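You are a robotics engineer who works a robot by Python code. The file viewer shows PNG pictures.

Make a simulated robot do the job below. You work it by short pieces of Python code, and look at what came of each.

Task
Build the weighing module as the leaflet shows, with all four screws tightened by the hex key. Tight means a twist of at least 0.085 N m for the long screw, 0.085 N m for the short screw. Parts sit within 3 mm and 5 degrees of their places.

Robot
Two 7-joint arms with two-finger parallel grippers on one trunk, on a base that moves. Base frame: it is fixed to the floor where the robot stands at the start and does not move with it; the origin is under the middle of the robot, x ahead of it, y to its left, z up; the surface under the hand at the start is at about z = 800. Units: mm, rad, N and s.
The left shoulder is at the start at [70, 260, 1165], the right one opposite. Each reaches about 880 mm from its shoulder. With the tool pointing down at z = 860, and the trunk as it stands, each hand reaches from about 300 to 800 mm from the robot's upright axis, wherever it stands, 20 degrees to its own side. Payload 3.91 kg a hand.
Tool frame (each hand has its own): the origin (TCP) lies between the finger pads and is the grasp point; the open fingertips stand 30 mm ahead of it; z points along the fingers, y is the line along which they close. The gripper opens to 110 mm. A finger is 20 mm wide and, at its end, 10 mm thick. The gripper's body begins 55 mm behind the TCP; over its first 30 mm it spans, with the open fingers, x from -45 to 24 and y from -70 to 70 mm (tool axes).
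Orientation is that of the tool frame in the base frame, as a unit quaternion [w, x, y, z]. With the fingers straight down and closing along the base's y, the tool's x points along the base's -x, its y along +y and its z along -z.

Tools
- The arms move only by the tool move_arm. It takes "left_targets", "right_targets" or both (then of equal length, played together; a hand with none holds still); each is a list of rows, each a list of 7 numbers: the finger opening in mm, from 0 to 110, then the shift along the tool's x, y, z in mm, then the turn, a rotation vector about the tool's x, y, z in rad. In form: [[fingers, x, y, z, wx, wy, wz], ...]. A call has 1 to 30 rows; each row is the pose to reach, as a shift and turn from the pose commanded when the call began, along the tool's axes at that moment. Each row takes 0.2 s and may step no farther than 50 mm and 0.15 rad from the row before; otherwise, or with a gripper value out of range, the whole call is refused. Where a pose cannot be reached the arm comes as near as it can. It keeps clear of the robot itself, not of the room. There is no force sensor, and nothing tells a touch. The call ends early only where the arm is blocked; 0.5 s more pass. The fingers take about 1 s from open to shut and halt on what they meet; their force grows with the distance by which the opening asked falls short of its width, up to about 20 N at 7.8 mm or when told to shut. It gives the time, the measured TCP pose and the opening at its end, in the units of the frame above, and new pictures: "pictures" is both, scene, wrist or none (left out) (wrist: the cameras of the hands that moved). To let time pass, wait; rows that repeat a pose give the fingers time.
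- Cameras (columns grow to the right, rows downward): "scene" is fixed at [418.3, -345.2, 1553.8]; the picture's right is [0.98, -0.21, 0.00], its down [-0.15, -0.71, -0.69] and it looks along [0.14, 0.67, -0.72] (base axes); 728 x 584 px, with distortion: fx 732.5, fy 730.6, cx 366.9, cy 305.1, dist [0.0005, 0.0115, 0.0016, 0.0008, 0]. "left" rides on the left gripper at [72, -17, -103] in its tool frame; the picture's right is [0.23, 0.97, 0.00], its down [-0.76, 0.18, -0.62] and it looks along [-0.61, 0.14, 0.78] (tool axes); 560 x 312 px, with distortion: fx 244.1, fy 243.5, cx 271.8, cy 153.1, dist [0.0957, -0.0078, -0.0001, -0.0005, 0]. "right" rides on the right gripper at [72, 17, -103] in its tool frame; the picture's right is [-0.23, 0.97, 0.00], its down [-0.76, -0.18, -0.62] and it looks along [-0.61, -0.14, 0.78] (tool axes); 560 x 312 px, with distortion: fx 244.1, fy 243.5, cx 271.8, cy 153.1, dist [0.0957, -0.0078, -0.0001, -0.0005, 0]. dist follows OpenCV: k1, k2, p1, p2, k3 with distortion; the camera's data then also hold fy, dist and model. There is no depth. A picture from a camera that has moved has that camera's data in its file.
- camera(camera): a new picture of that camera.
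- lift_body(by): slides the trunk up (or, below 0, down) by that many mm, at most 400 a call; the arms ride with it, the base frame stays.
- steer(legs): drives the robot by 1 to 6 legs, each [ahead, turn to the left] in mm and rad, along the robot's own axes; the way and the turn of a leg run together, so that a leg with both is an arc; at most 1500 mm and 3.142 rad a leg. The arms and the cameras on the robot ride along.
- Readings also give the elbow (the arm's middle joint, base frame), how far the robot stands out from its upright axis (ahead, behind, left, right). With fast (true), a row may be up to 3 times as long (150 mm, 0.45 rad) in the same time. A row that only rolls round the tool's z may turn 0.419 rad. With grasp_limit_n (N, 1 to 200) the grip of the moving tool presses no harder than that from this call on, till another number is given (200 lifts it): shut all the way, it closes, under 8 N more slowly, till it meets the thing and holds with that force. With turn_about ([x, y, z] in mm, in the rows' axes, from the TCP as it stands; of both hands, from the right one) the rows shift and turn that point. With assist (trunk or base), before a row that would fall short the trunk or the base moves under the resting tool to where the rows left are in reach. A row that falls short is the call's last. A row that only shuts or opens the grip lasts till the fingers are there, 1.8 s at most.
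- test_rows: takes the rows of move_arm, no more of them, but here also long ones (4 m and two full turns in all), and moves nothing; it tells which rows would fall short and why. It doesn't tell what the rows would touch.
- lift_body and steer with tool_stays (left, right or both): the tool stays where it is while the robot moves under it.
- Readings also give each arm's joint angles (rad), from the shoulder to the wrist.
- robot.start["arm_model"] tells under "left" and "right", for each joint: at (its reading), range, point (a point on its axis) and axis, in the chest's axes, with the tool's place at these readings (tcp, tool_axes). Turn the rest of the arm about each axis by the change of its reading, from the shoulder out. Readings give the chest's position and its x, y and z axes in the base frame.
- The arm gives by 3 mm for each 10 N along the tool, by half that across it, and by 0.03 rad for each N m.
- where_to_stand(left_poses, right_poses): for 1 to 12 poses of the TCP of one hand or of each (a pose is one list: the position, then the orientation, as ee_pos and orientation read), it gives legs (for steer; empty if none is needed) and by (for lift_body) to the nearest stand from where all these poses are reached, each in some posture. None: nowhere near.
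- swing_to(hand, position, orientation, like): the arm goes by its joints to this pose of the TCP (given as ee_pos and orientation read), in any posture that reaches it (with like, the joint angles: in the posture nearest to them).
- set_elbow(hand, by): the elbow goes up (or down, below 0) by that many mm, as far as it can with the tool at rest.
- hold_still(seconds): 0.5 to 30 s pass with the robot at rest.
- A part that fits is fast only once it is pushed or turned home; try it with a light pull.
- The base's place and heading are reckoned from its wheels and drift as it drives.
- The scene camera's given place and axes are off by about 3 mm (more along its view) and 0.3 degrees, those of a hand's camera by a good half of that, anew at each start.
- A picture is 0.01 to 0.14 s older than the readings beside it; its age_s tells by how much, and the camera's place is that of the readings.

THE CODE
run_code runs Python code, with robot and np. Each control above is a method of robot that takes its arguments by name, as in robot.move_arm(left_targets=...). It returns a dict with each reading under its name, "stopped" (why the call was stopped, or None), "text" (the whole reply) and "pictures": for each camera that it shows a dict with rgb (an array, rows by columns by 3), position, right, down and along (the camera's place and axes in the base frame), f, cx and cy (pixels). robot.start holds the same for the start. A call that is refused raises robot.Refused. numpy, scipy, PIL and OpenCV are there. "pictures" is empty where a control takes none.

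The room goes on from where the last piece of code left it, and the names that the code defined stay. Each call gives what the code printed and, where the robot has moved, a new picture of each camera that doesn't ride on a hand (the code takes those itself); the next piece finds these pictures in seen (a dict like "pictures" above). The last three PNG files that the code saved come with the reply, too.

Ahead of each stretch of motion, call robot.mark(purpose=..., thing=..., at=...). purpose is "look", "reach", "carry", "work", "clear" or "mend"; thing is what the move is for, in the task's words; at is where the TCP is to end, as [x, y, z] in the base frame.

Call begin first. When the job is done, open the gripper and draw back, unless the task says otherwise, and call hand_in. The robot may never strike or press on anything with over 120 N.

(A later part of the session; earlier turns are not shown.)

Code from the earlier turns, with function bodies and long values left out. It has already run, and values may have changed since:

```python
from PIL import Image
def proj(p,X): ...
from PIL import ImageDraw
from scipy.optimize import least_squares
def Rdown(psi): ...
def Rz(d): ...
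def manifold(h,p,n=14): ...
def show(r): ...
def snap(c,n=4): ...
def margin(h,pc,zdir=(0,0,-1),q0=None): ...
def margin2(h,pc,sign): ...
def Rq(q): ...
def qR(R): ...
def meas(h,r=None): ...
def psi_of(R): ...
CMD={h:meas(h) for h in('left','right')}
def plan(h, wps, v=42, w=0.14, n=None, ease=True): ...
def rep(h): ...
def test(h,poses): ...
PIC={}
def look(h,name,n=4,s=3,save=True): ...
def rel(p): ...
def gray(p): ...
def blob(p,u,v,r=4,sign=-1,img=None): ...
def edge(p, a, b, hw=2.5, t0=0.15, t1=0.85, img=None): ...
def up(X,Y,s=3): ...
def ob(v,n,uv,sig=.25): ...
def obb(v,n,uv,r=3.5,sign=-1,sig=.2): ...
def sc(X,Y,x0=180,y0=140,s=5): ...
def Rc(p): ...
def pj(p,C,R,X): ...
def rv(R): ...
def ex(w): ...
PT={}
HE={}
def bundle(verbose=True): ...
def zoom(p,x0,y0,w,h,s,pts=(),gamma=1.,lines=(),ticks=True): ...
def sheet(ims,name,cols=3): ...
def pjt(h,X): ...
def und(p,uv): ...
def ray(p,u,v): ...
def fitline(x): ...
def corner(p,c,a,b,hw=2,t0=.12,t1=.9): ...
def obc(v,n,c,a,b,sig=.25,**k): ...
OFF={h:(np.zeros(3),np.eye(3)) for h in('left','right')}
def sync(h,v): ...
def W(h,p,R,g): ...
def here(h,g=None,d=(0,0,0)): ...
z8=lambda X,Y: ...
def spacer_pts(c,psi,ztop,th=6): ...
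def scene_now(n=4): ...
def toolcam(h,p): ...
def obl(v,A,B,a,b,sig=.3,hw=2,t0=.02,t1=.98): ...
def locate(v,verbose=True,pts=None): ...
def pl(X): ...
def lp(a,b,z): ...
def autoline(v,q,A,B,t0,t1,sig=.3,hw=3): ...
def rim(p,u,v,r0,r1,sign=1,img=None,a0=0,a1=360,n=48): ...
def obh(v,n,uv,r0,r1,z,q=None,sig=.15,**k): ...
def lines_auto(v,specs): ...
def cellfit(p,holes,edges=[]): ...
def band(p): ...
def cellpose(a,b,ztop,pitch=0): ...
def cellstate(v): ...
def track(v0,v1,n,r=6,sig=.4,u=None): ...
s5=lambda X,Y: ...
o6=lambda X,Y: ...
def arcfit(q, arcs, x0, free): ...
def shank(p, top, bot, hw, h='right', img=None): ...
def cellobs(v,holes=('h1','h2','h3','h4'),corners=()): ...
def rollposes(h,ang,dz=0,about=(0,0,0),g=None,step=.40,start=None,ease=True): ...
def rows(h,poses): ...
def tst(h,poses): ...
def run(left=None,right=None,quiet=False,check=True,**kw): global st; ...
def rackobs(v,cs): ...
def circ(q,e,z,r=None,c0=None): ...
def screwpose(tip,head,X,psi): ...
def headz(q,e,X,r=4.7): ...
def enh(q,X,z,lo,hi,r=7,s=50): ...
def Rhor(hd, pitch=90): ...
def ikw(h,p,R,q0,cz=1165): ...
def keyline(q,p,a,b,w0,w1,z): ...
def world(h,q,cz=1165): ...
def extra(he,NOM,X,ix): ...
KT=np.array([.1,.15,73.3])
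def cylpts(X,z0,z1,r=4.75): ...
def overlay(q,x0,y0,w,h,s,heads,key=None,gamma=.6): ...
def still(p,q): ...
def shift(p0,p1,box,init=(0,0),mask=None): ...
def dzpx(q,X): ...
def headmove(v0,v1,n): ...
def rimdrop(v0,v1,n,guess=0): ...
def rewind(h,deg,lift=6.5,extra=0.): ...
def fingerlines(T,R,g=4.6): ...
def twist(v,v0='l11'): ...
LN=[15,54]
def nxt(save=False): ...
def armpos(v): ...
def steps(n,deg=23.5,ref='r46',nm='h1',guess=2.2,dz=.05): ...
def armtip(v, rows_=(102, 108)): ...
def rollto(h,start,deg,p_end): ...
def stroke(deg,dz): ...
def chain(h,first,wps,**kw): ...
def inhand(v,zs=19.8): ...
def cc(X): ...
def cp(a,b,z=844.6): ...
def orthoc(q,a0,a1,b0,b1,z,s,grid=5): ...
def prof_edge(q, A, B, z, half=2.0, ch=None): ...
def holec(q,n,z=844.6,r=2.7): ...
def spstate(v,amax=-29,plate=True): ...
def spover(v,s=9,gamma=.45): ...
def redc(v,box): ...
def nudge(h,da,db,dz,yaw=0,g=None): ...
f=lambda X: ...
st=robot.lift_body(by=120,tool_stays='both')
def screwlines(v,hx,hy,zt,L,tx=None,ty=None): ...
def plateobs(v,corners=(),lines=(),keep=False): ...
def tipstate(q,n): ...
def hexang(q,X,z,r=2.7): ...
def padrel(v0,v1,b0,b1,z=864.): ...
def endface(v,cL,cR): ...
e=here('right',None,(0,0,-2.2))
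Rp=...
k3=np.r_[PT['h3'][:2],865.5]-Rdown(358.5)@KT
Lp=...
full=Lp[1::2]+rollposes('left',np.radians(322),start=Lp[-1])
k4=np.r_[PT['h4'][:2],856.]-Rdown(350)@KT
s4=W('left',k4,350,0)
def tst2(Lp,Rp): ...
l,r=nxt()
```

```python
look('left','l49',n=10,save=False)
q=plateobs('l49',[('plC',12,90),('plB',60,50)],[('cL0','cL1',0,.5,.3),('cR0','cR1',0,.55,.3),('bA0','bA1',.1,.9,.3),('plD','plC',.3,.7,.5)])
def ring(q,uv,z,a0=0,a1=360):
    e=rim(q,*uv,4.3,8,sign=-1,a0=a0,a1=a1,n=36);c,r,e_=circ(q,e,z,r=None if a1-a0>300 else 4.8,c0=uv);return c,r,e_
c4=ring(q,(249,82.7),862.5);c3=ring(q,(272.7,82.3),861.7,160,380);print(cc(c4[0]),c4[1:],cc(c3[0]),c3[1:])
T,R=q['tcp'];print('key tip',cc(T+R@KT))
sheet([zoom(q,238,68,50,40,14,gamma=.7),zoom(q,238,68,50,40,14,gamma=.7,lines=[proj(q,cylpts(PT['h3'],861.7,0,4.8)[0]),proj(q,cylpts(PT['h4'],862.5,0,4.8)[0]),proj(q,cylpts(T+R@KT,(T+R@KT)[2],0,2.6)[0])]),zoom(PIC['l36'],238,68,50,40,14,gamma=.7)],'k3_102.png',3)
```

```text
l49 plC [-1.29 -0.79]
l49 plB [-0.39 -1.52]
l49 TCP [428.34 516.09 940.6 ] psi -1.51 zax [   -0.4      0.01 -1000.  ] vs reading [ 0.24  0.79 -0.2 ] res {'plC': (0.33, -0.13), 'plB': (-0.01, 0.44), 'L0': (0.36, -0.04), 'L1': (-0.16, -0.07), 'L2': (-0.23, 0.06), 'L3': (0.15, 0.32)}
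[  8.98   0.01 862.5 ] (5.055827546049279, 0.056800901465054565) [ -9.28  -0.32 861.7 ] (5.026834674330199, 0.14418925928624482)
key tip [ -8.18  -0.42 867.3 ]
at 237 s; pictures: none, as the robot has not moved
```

```python
run(left=[nudge('left',-.8,.35,-2),nudge('left',-.95,.4,-4.4)])
LN[:]=[49,112];l,r=nxt();look('left',l,n=10,save=False)
LOB=([('plC',12,90),('plB',60,50)],[('cL0','cL1',0,.5,.3),('cR0','cR1',0,.55,.3),('bA0','bA1',.1,.9,.3),('plD','plC',.3,.7,.5)])
q=plateobs(l,*LOB)
c4=ring(q,proj(q,np.r_[PT['h4'][:2],862.5])[0],862.5);c3=ring(q,proj(q,np.r_[PT['h3'][:2],861.7])[0],861.7,160,380);print(cc(c4[0]),c4[1:],cc(c3[0]),c3[1:])
T,R=q['tcp'];print('key tip',cc(T+R@KT))
sheet([zoom(q,238,68,50,40,13,gamma=.7),zoom(q,238,68,50,40,13,gamma=.7,lines=[proj(q,cylpts(PT['h3'],861.7,0,4.8)[0]),proj(q,cylpts(PT['h4'],862.5,0,4.8)[0]),proj(q,cylpts(T+R@KT,(T+R@KT)[2],0,2.6)[0])]),zoom(PIC['l36'],238,68,50,40,13,gamma=.7)],'k3_103.png',3)
```

```text
left p [427.9 515.8 936.4] psi -1.6 z [   -2.     0. -1000.] g 4.5 | err [-0.54 -2.56  1.5 ] mrad [ 0.   2.  -1.8] | q [ 1.59 -0.31 -1.9   1.41 -1.24  0.07  2.67]
l50 plC [-0.43 -1.1 ]
l50 plB [ 2.36 -1.15]
l50 TCP [429.21 516.95 936.12] psi -1.64 zax [   -1.22    -0.15 -1000.  ] vs reading [ 1.31  1.15 -0.28] res {'plC': (0.46, 0.11), 'plB': (-1.4, 0.08), 'L0': (0.23, 0.08), 'L1': (0.01, -0.33), 'L2': (-0.23, 0.12), 'L3': (0.1, 0.43)}
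[  8.85   0.01 862.5 ] (5.061321759655231, 0.0828535141554485) [ -8.97  -0.17 861.7 ] (5.157876582786208, 0.09368844290381606)
key tip [ -8.86   0.54 862.82]
at 237 s; pictures: scene, k3_103.png
```

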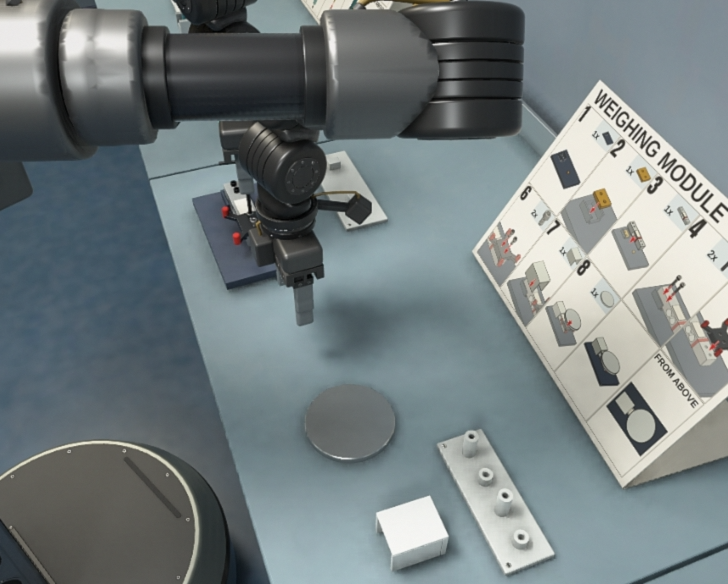

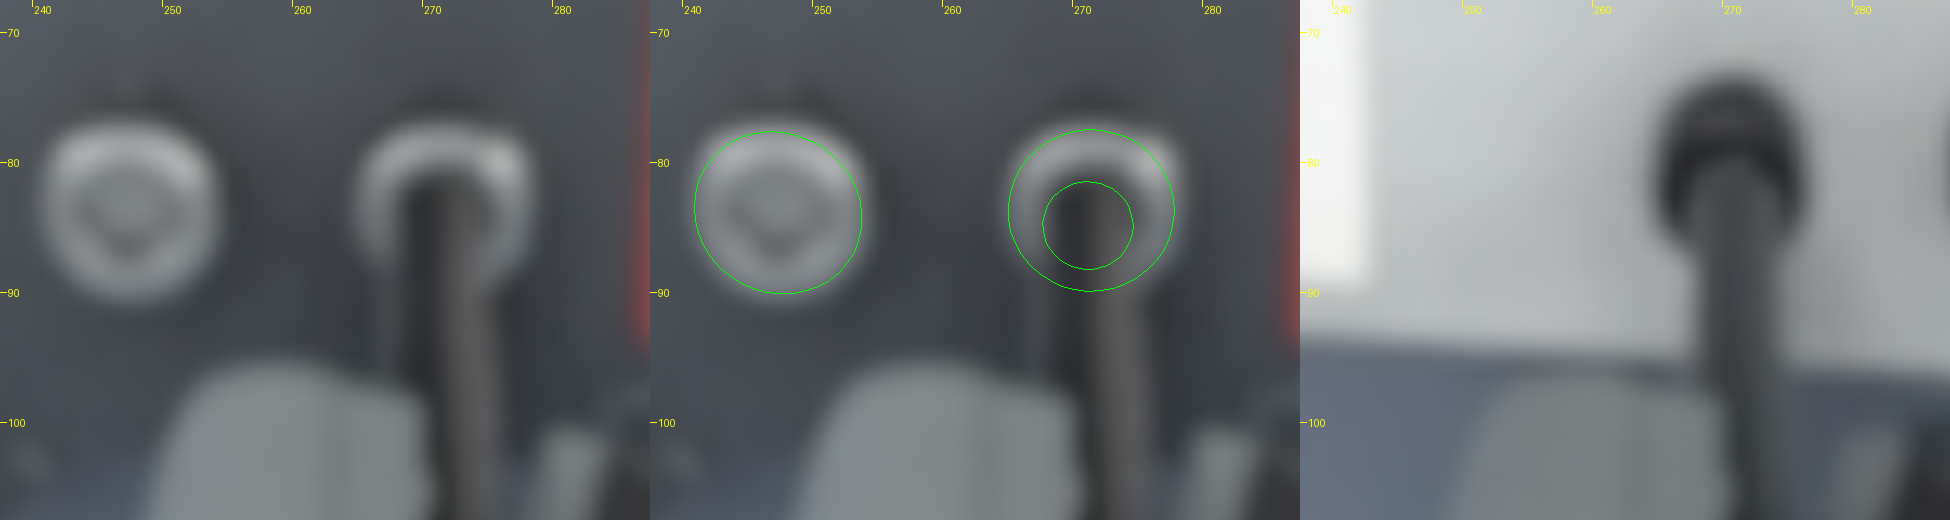

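```python
KT=np.array([.2,.5,73.3])
robot.mark(purpose='work',thing='short screw',at=[428.8,516.8,931.])
run(left=[nudge('left',0,-.3,-3),nudge('left',0,-.3,-6.8)])
l,r=nxt();q=plateobs(l,*LOB);T,R=q['tcp'];print('key tip',cc(T+R@KT),armpos(l))
sheet([zoom(PIC[v],238,68,50,40,13,gamma=.7) for v in('l50',l)],'k3_104.png',3)
```

```text
left p [427.6 517.7 935.7] psi -1.5 z [    2.    -0. -1000.] g 4.5 | err [-0.54 -0.61  7.6 ] mrad [-0.  -2.   0.2] | q [ 1.58 -0.31 -1.91  1.4  -1.24  0.07  2.67]
l51 plC [-0.01 -1.44]
l51 plB [ 2.38 -1.53]
l51 TCP [428.57 517.38 934.92] psi -1.58 zax [    1.83     1.17 -1000.  ] vs reading [ 0.97 -0.32 -0.78] res {'plC': (0.37, 0.15), 'plB': (-1.07, 0.16), 'L0': (0.18, 0.06), 'L1': (-0.02, -0.2), 'L2': (-0.11, 0.06), 'L3': (0.02, 0.18)}
key tip [ -9.82   0.21 861.62] [-6.03  6.93]
at 238 s; pictures: scene, k3_104.png
```

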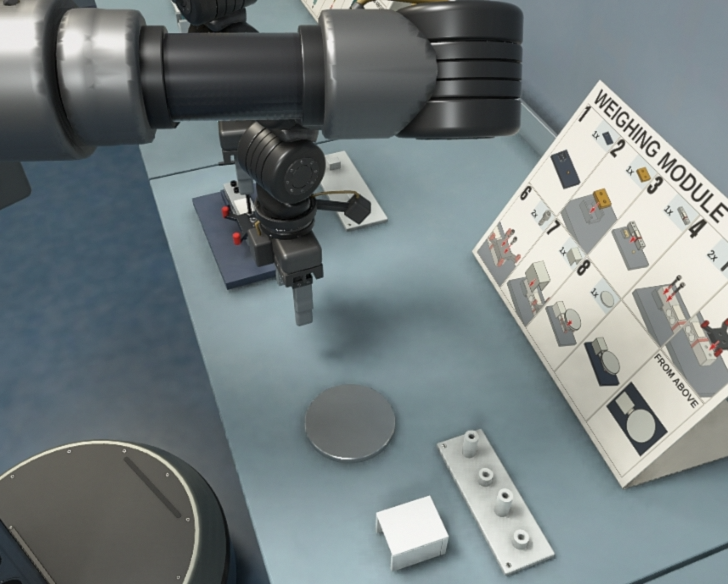

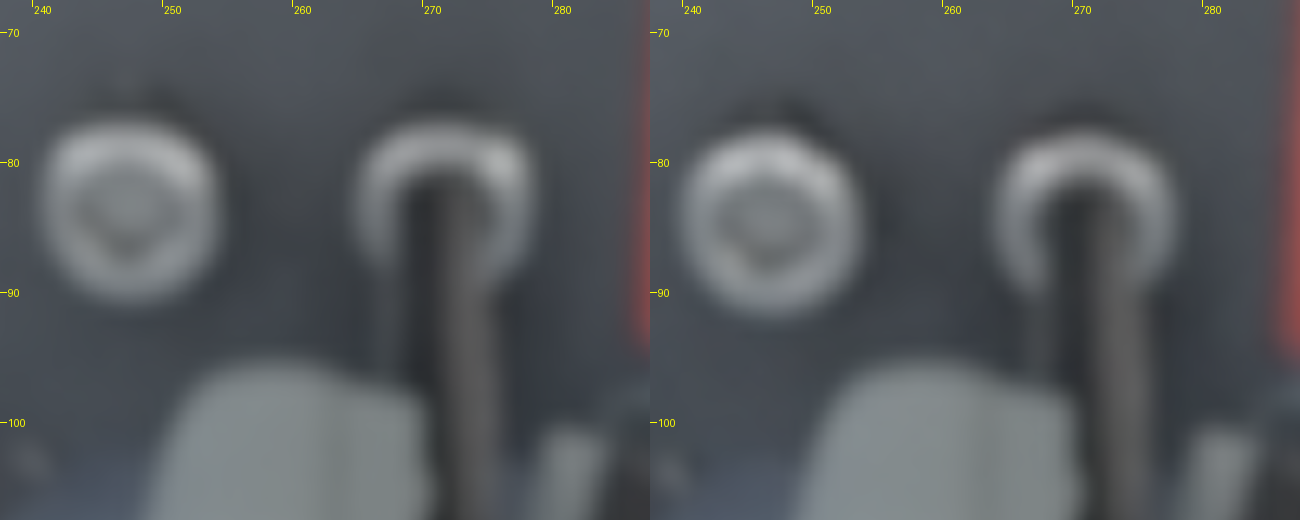

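```python
print([(v,np.round(shift(PIC['l50'],PIC[v],(280,95,298,112)),2)) for v in('l51',)])
H3T=[0]
s0=nudge('left',.7,0,3.0)
run(left=[s0]+rollposes('left',np.radians(36),about=(KT[0],KT[1],0),step=.16,start=s0,ease=False))
l,r=nxt();print(l,armpos(l))
sheet([zoom(PIC[v],238,62,50,50,12,gamma=.7) for v in('l51',l)],'k3_105.png',3)
```

```text
[('l51', array([-0.07,  0.13]))]
left p [428.1 517.5 935.6] psi -37.2 z [   -3.     5. -1000.] g 4.5 | err [ 0.15 -0.11  4.5 ] mrad [5.1 2.5 5.3] | q [ 1.64 -0.34 -2.02  1.41 -1.12  0.13  2.09]
l52 [-6.4   6.89]
at 239 s; pictures: scene, k3_105.png
```

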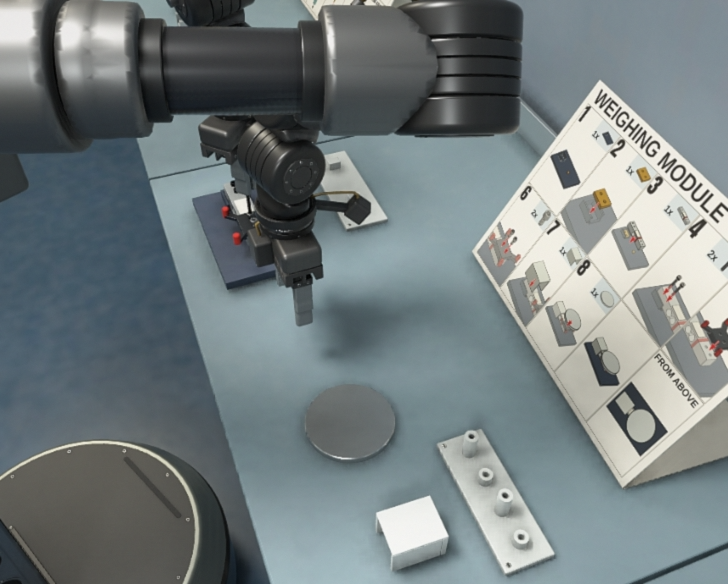

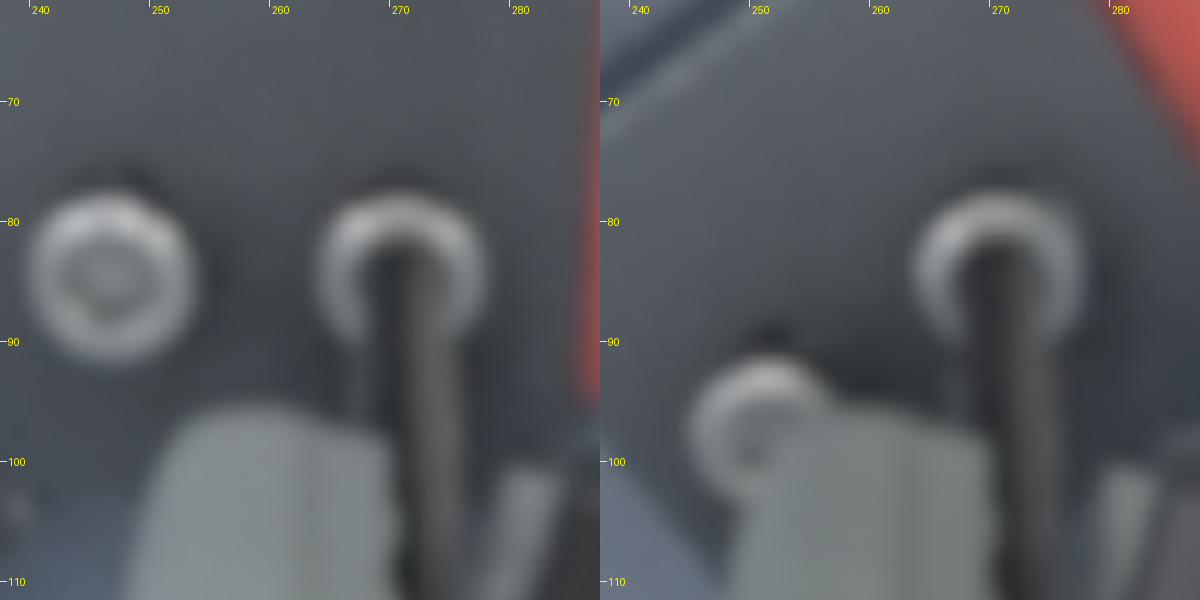

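```python
KT=np.array([.2,.4,76.5]);H3T=[281+36]
def ringpos(v):
    e=rim(PIC[v],270.8,84.5,4.5,8.2,sign=-1,a0=165,a1=375,n=30)
    o=least_squares(lambda c:np.linalg.norm(e-c,axis=1)-6.6,[270.8,84.5],loss='cauchy',f_scale=.3);return np.round(o.x,2)
def kstroke(deg,dz,cnt):
    run(left=rollposes('left',np.radians(deg),dz=dz,about=(KT[0],KT[1],0)));cnt[0]+=deg
kstroke(288,.0,H3T)
l,r=nxt();print(l,armpos(l),H3T,[ringpos(v) for v in('l50','l51','l52',l)])
Image.fromarray(PIC[l]['rgb']).resize((560*3,312*3),Image.BICUBIC).save(l+'.png')
```

```text
left p [428.3 517.1 935. ] psi 34.6 z [   -1.     4. -1000.] g 4.5 | err [-0.12 -0.73  3.9 ] mrad [3.8 1.2 0.9] | q [ 1.76 -0.38 -2.17  1.47 -0.92  0.24 -2.83]
l53 [-6.13  7.05] [605] [array([271.54,  83.63]), array([270.84,  84.46]), array([270.83,  84.37]), array([271.15,  84.65])]
at 243 s; pictures: scene, l53.png
```

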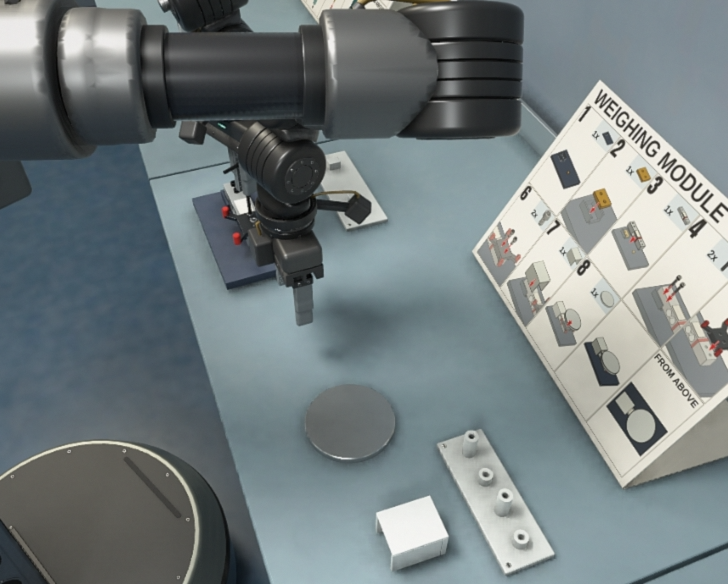

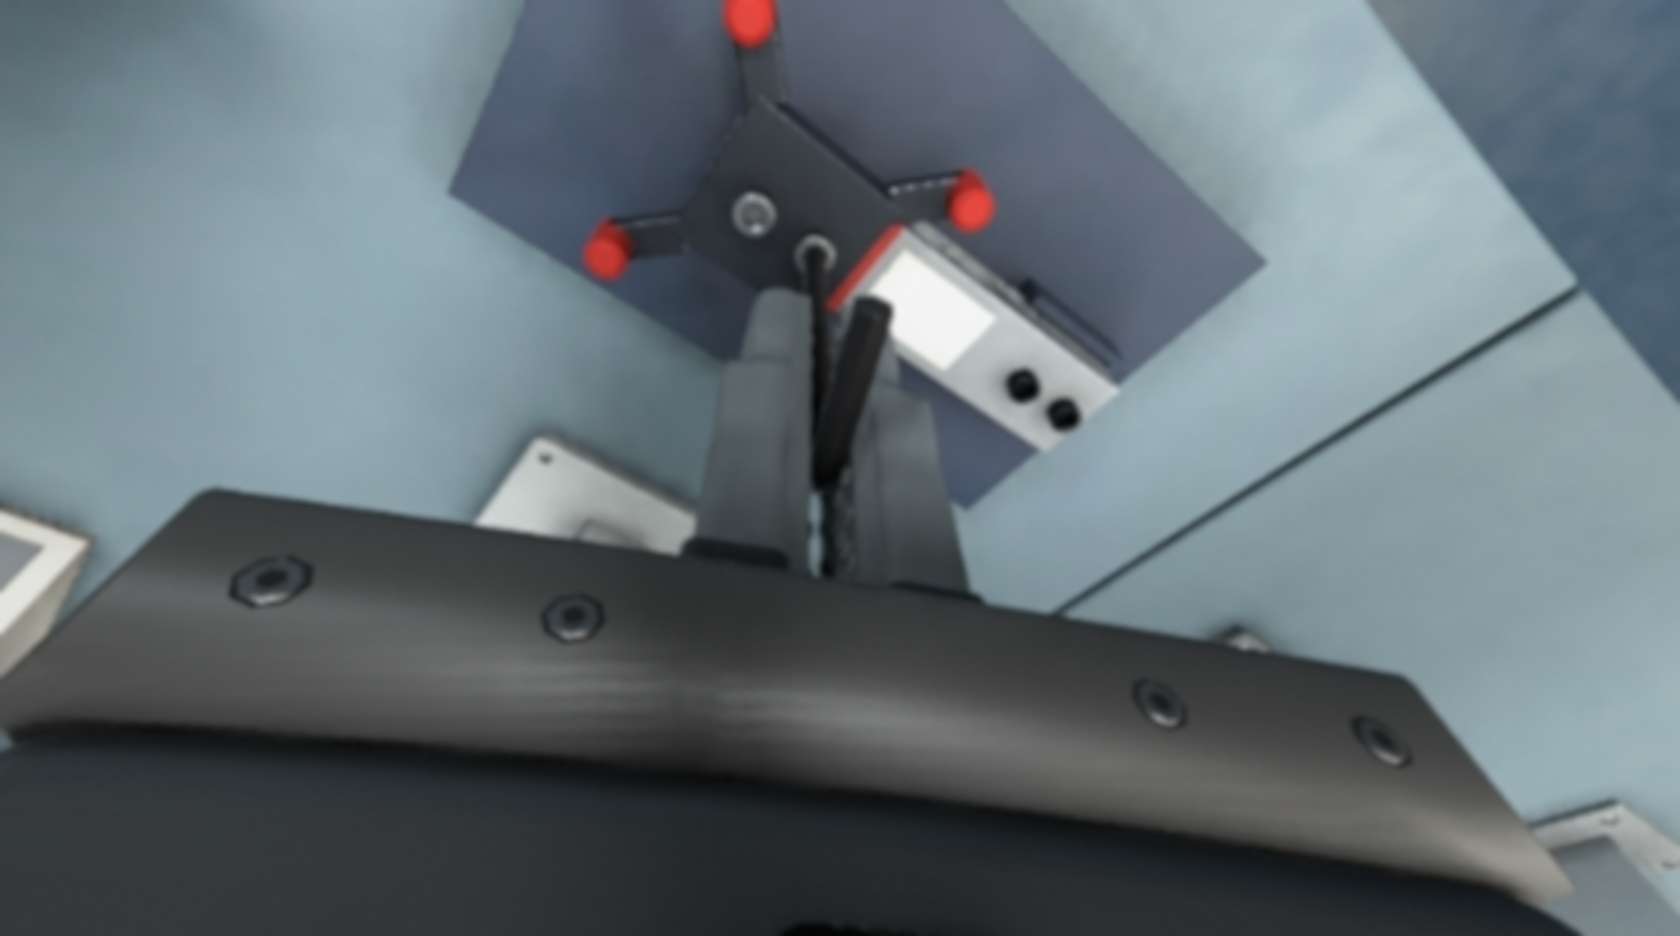

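```python
def rewind(h,deg,lift=8.,extra=0.):
    up_=here(h,d=(0,0,lift))
    ps=[up_]+rollposes(h,-np.radians(deg),start=up_,about=(KT[0],KT[1],0))
    e=ps[-1]
    return ps+[(e[0]-[0,0,lift*.6],e[1],e[2]),(e[0]-[0,0,lift+extra],e[1],e[2])]
def padspan(v): return np.linalg.norm(redc(v,(188,68,217,100))[:2]-redc(v,(310,52,338,84))[:2])
print(padspan('l53'))
for i in range(2):
    z0=meas('left')[0][2]
    run(left=rewind('left',303,extra=.1),quiet=True)
    l,r=nxt();T,R=meas('left');print('seated? z',T[2],'was',z0,ringpos(l))
    if T[2]>z0+1.5: print('not seated');break
    kstroke(302,.6,H3T)
    l,r=nxt();print(l,armpos(l),H3T,ringpos(l),'span %.2f'%padspan(l))
    if st['left_gripper_width']>4.8 or armpos(l)[1]<5.9: print('check');break
sheet([zoom(PIC[v],180,40,170,100,5,gamma=.7) for v in('l53',l)],'k3_106.png',2)
```

```text
121.38576893524215
seated? z 934.9 was 935.0 [272.09  83.92]
left p [429.  516.5 934.5] psi 35.5 z [    0.     0. -1000.] g 4.5 | err [ 0.57 -1.34  4.1 ] mrad [0.  0.  0.5] | q [ 1.74 -0.37 -2.14  1.46 -0.96  0.22 -2.83]
l55 [-6.5   6.91] [907] [272.11  84.05] span 121.65
seated? z 934.5 was 934.5 [271.44  83.21]
left p [428.4 518.1 934.3] psi 36.6 z [   -1.     2. -1000.] g 4.8 | err [-0.03  0.26  4.6 ] mrad [1.9 0.6 2. ] | q [ 1.76 -0.38 -2.17  1.47 -0.93  0.24 -2.79]
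l57 [-6.33  6.82] [1209] [271.32  84.91] span 122.03
at 257 s; pictures: scene, k3_106.png
```

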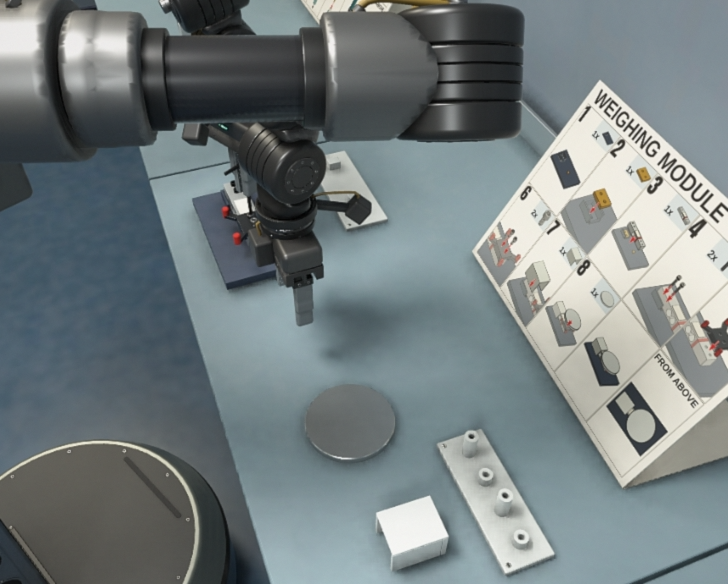

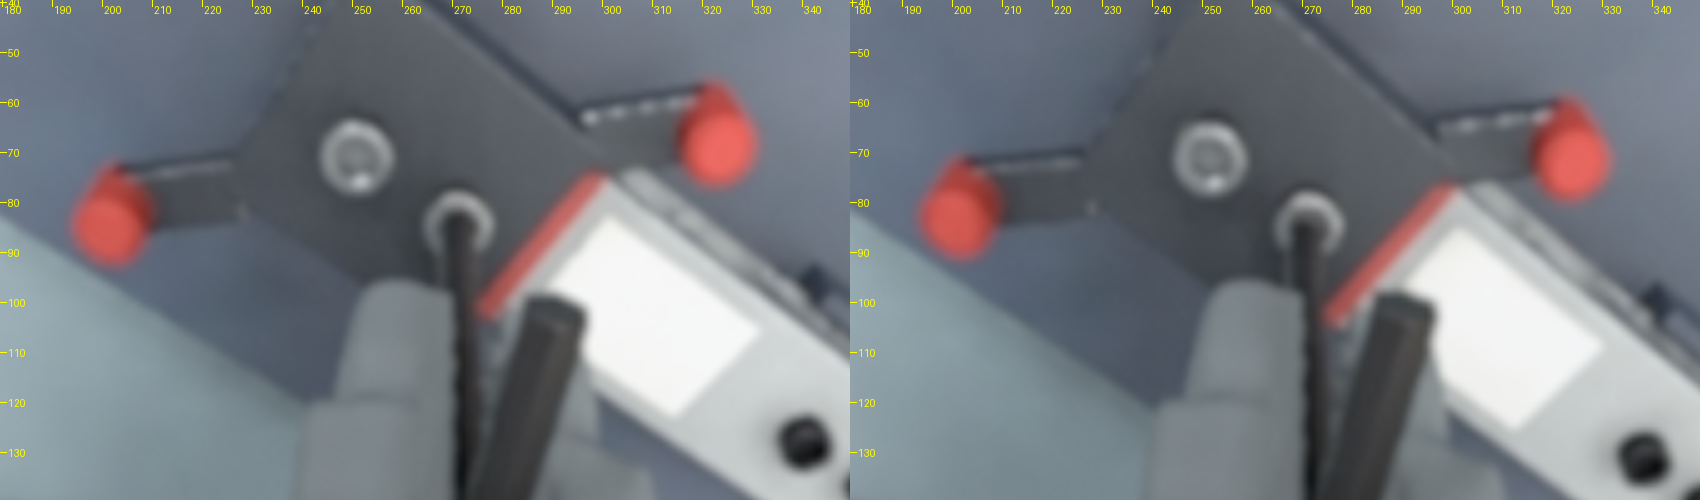

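```python
def headheights(v,cs,ls):
    q=plateobs(v,cs,ls);T,R=q['tcp'];out=[]
    for n,z,a0,a1 in(('h3',861,165,375),('h4',862.5,0,360)):
        uv=proj(q,np.r_[PT[n][:2],z])[0];e=rim(q,*uv,4.5,8.2,sign=-1,a0=a0,a1=a1,n=36);c,r,e_=circ(q,e,z,r=5.05,c0=uv)
        d=c-q['position'];t=(PT[n][:2]-q['position'][:2])@d[:2]/(d[:2]@d[:2]);out.append(round(float((q['position']+d*t)[2]),2))
    return round(float(T[2]),2),out
import io,contextlib
def quiet(f,*a,**k):
    with contextlib.redirect_stdout(io.StringIO()): return f(*a,**k)
LN35=([('plA',60,50),('plC',60,60)],[('cL0','cL1',0,.5,.3),('bA0','bA1',.1,.9,.3),('plD','plA',.45,.9,.5),('plC','plB',.05,.35,.5)])
for v in('l53','l55','l57'): print(v,quiet(headheights,v,*LN35))
for v in('l49','l50','l51'): print(v,quiet(headheights,v,*LOB))
for v in('l54','l56'): print(v,quiet(headheights,v,[('plC',30,90)],[('cL0','cL1',0,.5,.3),('cR0','cR1',0,.55,.3),('bA0','bA1',.1,.9,.3),('plD','plC',.5,.8,.5)]))
sheet([zoom(PIC[v],240,66,46,40,10,gamma=.7) for v in('l51','l53','l54','l55','l56','l57')],'k3_107.png',3)
```

```text
l53 (934.32, [860.49, 862.18])
l55 (934.36, [860.07, 862.48])
l57 (933.75, [859.59, 862.67])
l49 (940.59, [861.19, 862.11])
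l50 (936.11, [861.35, 862.11])
l51 (934.92, [861.1, 862.01])
l54 (934.82, [860.68, 862.07])
l56 (934.84, [860.16, 862.41])
at 257 s; pictures: k3_107.png
```

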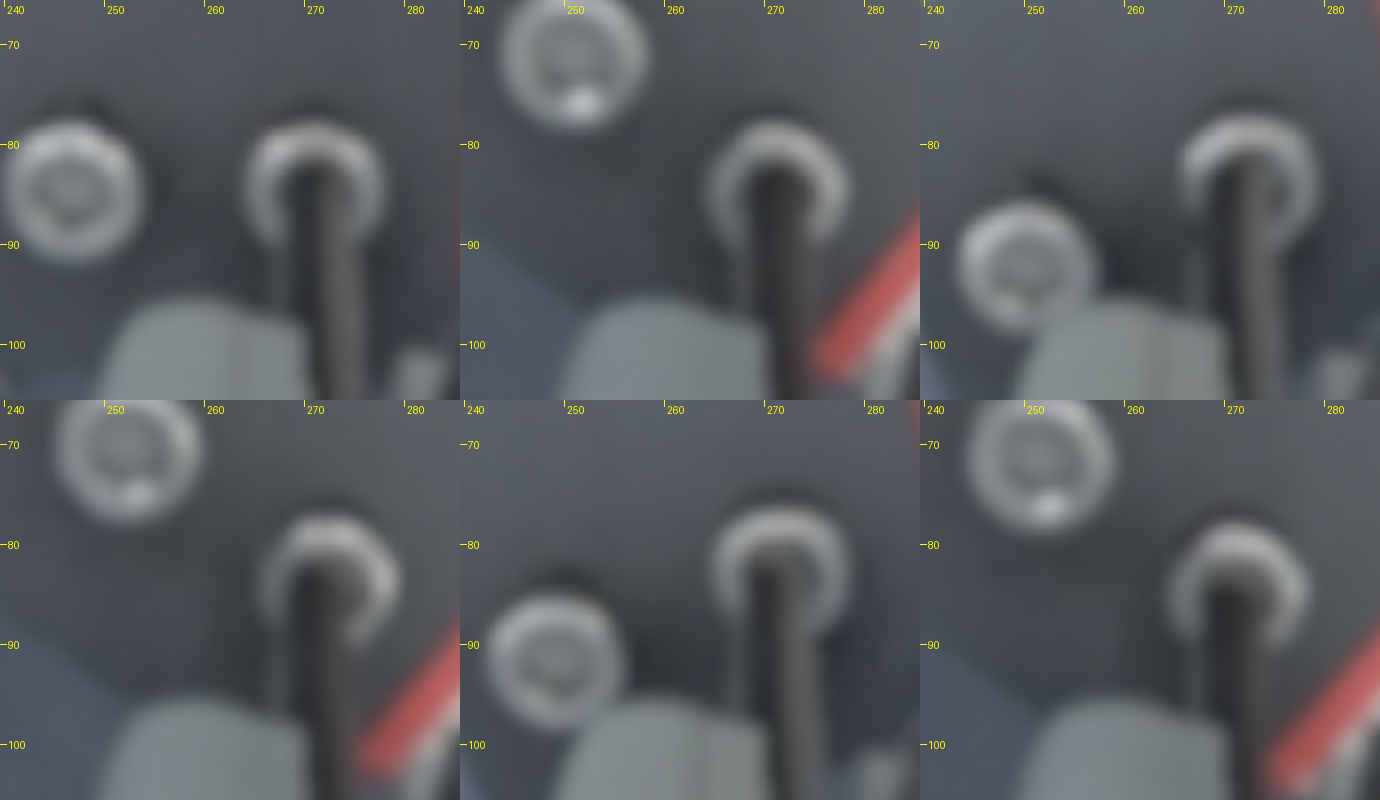

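```python
def ksteps(n,cnt,deg=23.5,dz=.04,w0=None):
    w0=st['left_gripper_width'] if w0 is None else w0
    for i in range(n):
        if st['left_joint angles'][6]-np.radians(deg)<-2.92: print('end of roll');break
        run(left=rollposes('left',np.radians(deg),dz=dz,about=(KT[0],KT[1],0),step=.418,ease=False),quiet=True);cnt[0]+=deg
        l,r=nxt();T,R=meas('left');e=rv(R@CMD['left'][1].T)*1e3;ap=armpos(l);w=st['left_gripper_width']
        print(l,r,cnt,'psi %.1f'%psi_of(R),'T',T,'e',np.round(e,1),'w',w,'arm',ap,'j7',st['left_joint angles'][6])
        if w>w0+.45 or ap[1]<5.9 or ap[0]<-7.0: print('LOAD');break
    return 'l%d'%LN[0],'r%d'%LN[1]
z0=meas('left')[0][2]
run(left=rewind('left',303,extra=.2),quiet=True)
l,r=nxt();T,R=meas('left');print('seated? z',T[2],'was',z0,ringpos(l))
if T[2]<z0+1.2:
    kstroke(185,.3,H3T);l,r=nxt();print(l,armpos(l),H3T)
    if st['left_gripper_width']<5.1 and armpos(l)[1]>5.9: l,r=ksteps(5,H3T)
sheet([zoom(PIC[v],250,70,56,100,7,gamma=.6) for v in ('l57',l)],'k3_108.png',4)
```

```text
seated? z 934.4 was 934.3 [271.67  83.68]
left p [429.2 517.1 933.4] psi 154.5 z [    0.     2. -1000.] g 4.6 | err [ 1.18 -1.39  4.2 ] mrad [ 2.  -0.4 -0.7] | q [ 1.66 -0.35 -2.06  1.42 -1.07  0.15 -0.83]
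l59 [-5.38  6.81] [1394]
l60 r123 [1417.5] psi 131.0 T [429.2 516.7 933.3] e [ 2.6  1.  -0.5] w 4.6 arm [-5.74  6.69] j7 -1.225
l61 r124 [1441.0] psi 107.4 T [429.1 516.8 933.2] e [-0.4  2.8 -1.6] w 4.6 arm [-5.85  6.71] j7 -1.618
l62 r125 [1464.5] psi 83.8 T [429.  516.6 933.2] e [-2.5  5.8 -2.8] w 4.6 arm [-5.99  6.5 ] j7 -2.053
l63 r126 [1488.0] psi 60.4 T [428.9 517.3 932.5] e [-3.   5.2 -1.5] w 4.6 arm [-6.13  6.59] j7 -2.456
l64 r127 [1511.5] psi 36.7 T [429.1 517.5 932.6] e [ 1.9  0.6 -4.8] w 4.6 arm [-6.64  6.6 ] j7 -2.82
at 266 s; pictures: scene, k3_108.png
```

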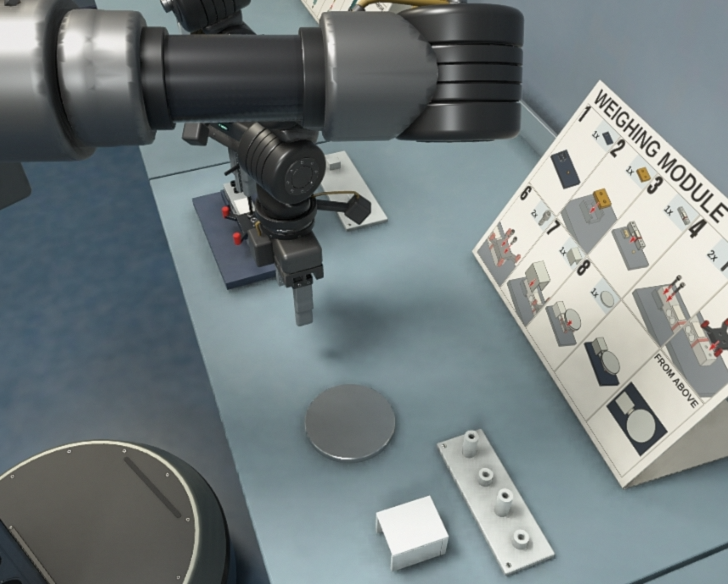

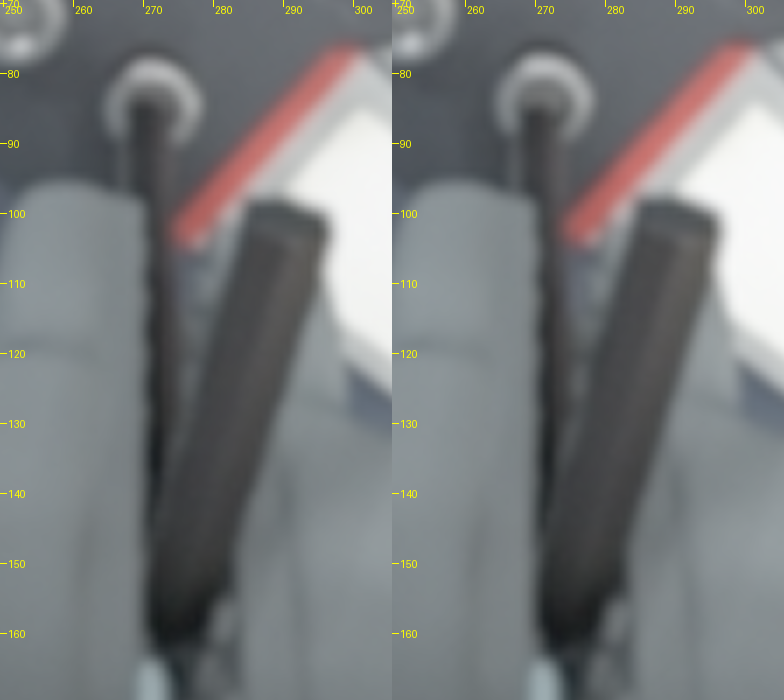

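```python
look('left','l64',n=16,save=False)
vs=('l50','l51','l53','l54','l55','l56','l57','l58','l59','l61','l63','l64')
ims=[zoom(PIC[v],258,72,26,32,12,gamma=.6) for v in vs]
for im,v in zip(ims,vs): ImageDraw.Draw(im).text((200,365),v,fill=(255,0,0))
sheet(ims,'k3_109.png',6)
print('l64',quiet(headheights,'l64',*LN35),'span %.2f'%padspan('l64'))
print([(v,ringpos(v)) for v in vs])
print([(v,np.round(shift(PIC['l53'],PIC[v],(280,95,298,112)),2)) for v in('l55','l57','l64')],[(v,np.round(shift(PIC['l53'],PIC[v],(266,152,284,170)),2)) for v in('l55','l57','l64')])
```

```text
l64 (932.88, [859.18, 862.94]) span 122.66
[('l50', array([271.54,  83.63])), ('l51', array([270.84,  84.46])), ('l53', array([271.15,  84.65])), ('l54', array([272.09,  83.92])), ('l55', array([272.11,  84.05])), ('l56', array([271.44,  83.21])), ('l57', array([271.32,  84.91])), ('l58', array([271.67,  83.68])), ('l59', array([270.93,  85.75])), ('l61', array([271.2 ,  85.63])), ('l63', array([270.58,  85.24])), ('l64', array([271.27,  84.14]))]
[('l55', array([-0.17, -0.07])), ('l57', array([-0.14, -0.61])), ('l64', array([-0.31, -0.81]))] [('l55', array([ 0.02, -0.06])), ('l57', array([-0.02,  0.12])), ('l64', array([-0.03,  0.11]))]
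at 266 s; pictures: k3_109.png
```

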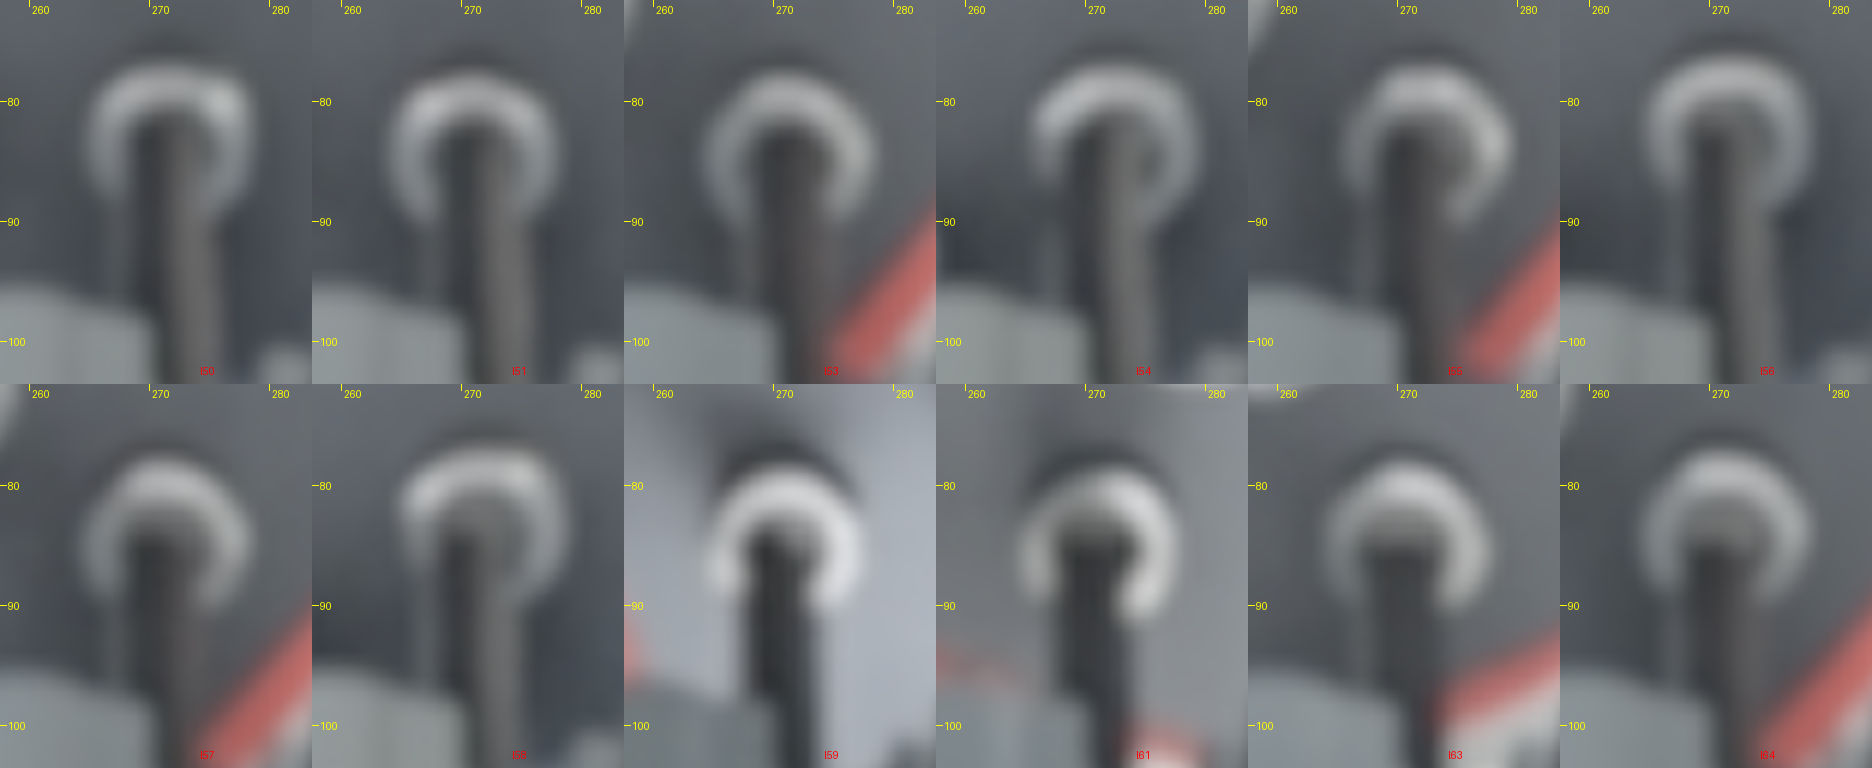

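```python
def camat(h,T,R):
    q=dict(PIC['r112' if h=='right' else 'l49']);C=T+R@HE[h][0];M=R@HE[h][1];q.update(position=C,right=M[:,0],down=M[:,1],along=M[:,2]);return q
T0=meas('right')[0]
for psi,d in((191,(0,0,0)),(180,(0,0,0)),(172,(0,0,0)),(165,(0,0,0)),(191,(0,25,0)),(180,(0,12,0))):
    q=camat('right',T0+d,Rdown(psi));print(psi,d,np.round(proj(q,[np.r_[PT['h3'][:2],860],np.r_[PT['h3'][:2],900],np.r_[PT['h4'][:2],862]])).tolist(),np.round(np.linalg.norm(q['position']-np.r_[PT['h3'][:2],860])))
print(pjt('left',[[0,0,73.3],[-1,0,73.3],[0,0,72.3],[33,0,-16],[32,0,-16],[33,0,-17],[0,0,-18],[-1,0,-18],[0,0,-19]]))
sheet([zoom(PIC[v],255,72,50,100,7,gamma=.6) for v in('l36','l50','l53','l57','l64')],'k3_110.png',5)
```

```text
191 (0, 0, 0) [[-16.0, 160.0], [-87.0, 207.0], [6.0, 157.0]] 273.0
180 (0, 0, 0) [[38.0, 196.0], [-11.0, 242.0], [53.0, 191.0]] 283.0
172 (0, 0, 0) [[72.0, 215.0], [35.0, 260.0], [85.0, 209.0]] 290.0
165 (0, 0, 0) [[101.0, 228.0], [70.0, 272.0], [111.0, 222.0]] 295.0
191 (0, 25, 0) [[24.0, 159.0], [-35.0, 204.0], [46.0, 156.0]] 255.0
180 (0, 12, 0) [[52.0, 193.0], [6.0, 239.0], [68.0, 188.0]] 274.0
[[271.    85.01]
 [270.7   86.26]
 [271.    85.56]
 [290.72  99.08]
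 [289.99 101.42]
 [290.88 100.27]
 [271.09 165.24]
 [270.6  166.82]
 [271.1  166.68]]
at 266 s; pictures: k3_110.png
```

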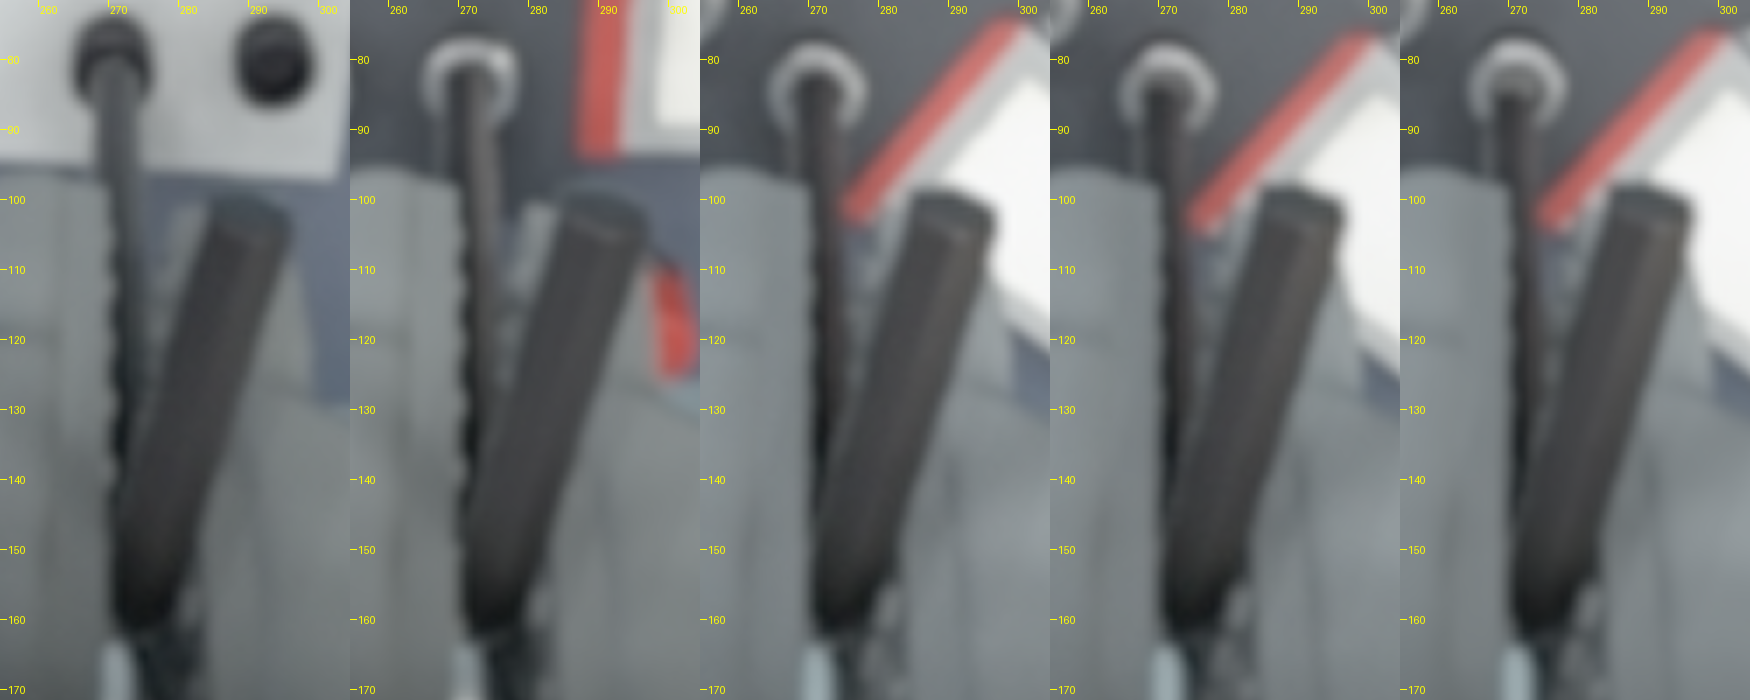

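```python
robot.mark(purpose='look',thing='hex key',at=[468,324,900.])
run(right=plan('right',[(CMD['right'][0]+[0,8,0],Rz(-13)@CMD['right'][1],66)],n=3))
l,r=nxt();look('right',r,n=16);print(l,r)
zoom(PIC[r],0,160,110,110,12,gamma=.6).save('k3_111.png')
```

```text
right p [468.  324.2 900.7] psi 177.9 z [    2.     4. -1000.] g 66.4 | err [ 2.   1.4 -0.1] mrad [ 4.  -2.1 -1.1] | q [ 1.57  0.75 -2.13  2.29 -1.13 -0.36  0.52]
l65 r128
at 267 s; pictures: scene, r128.png, k3_111.png
```

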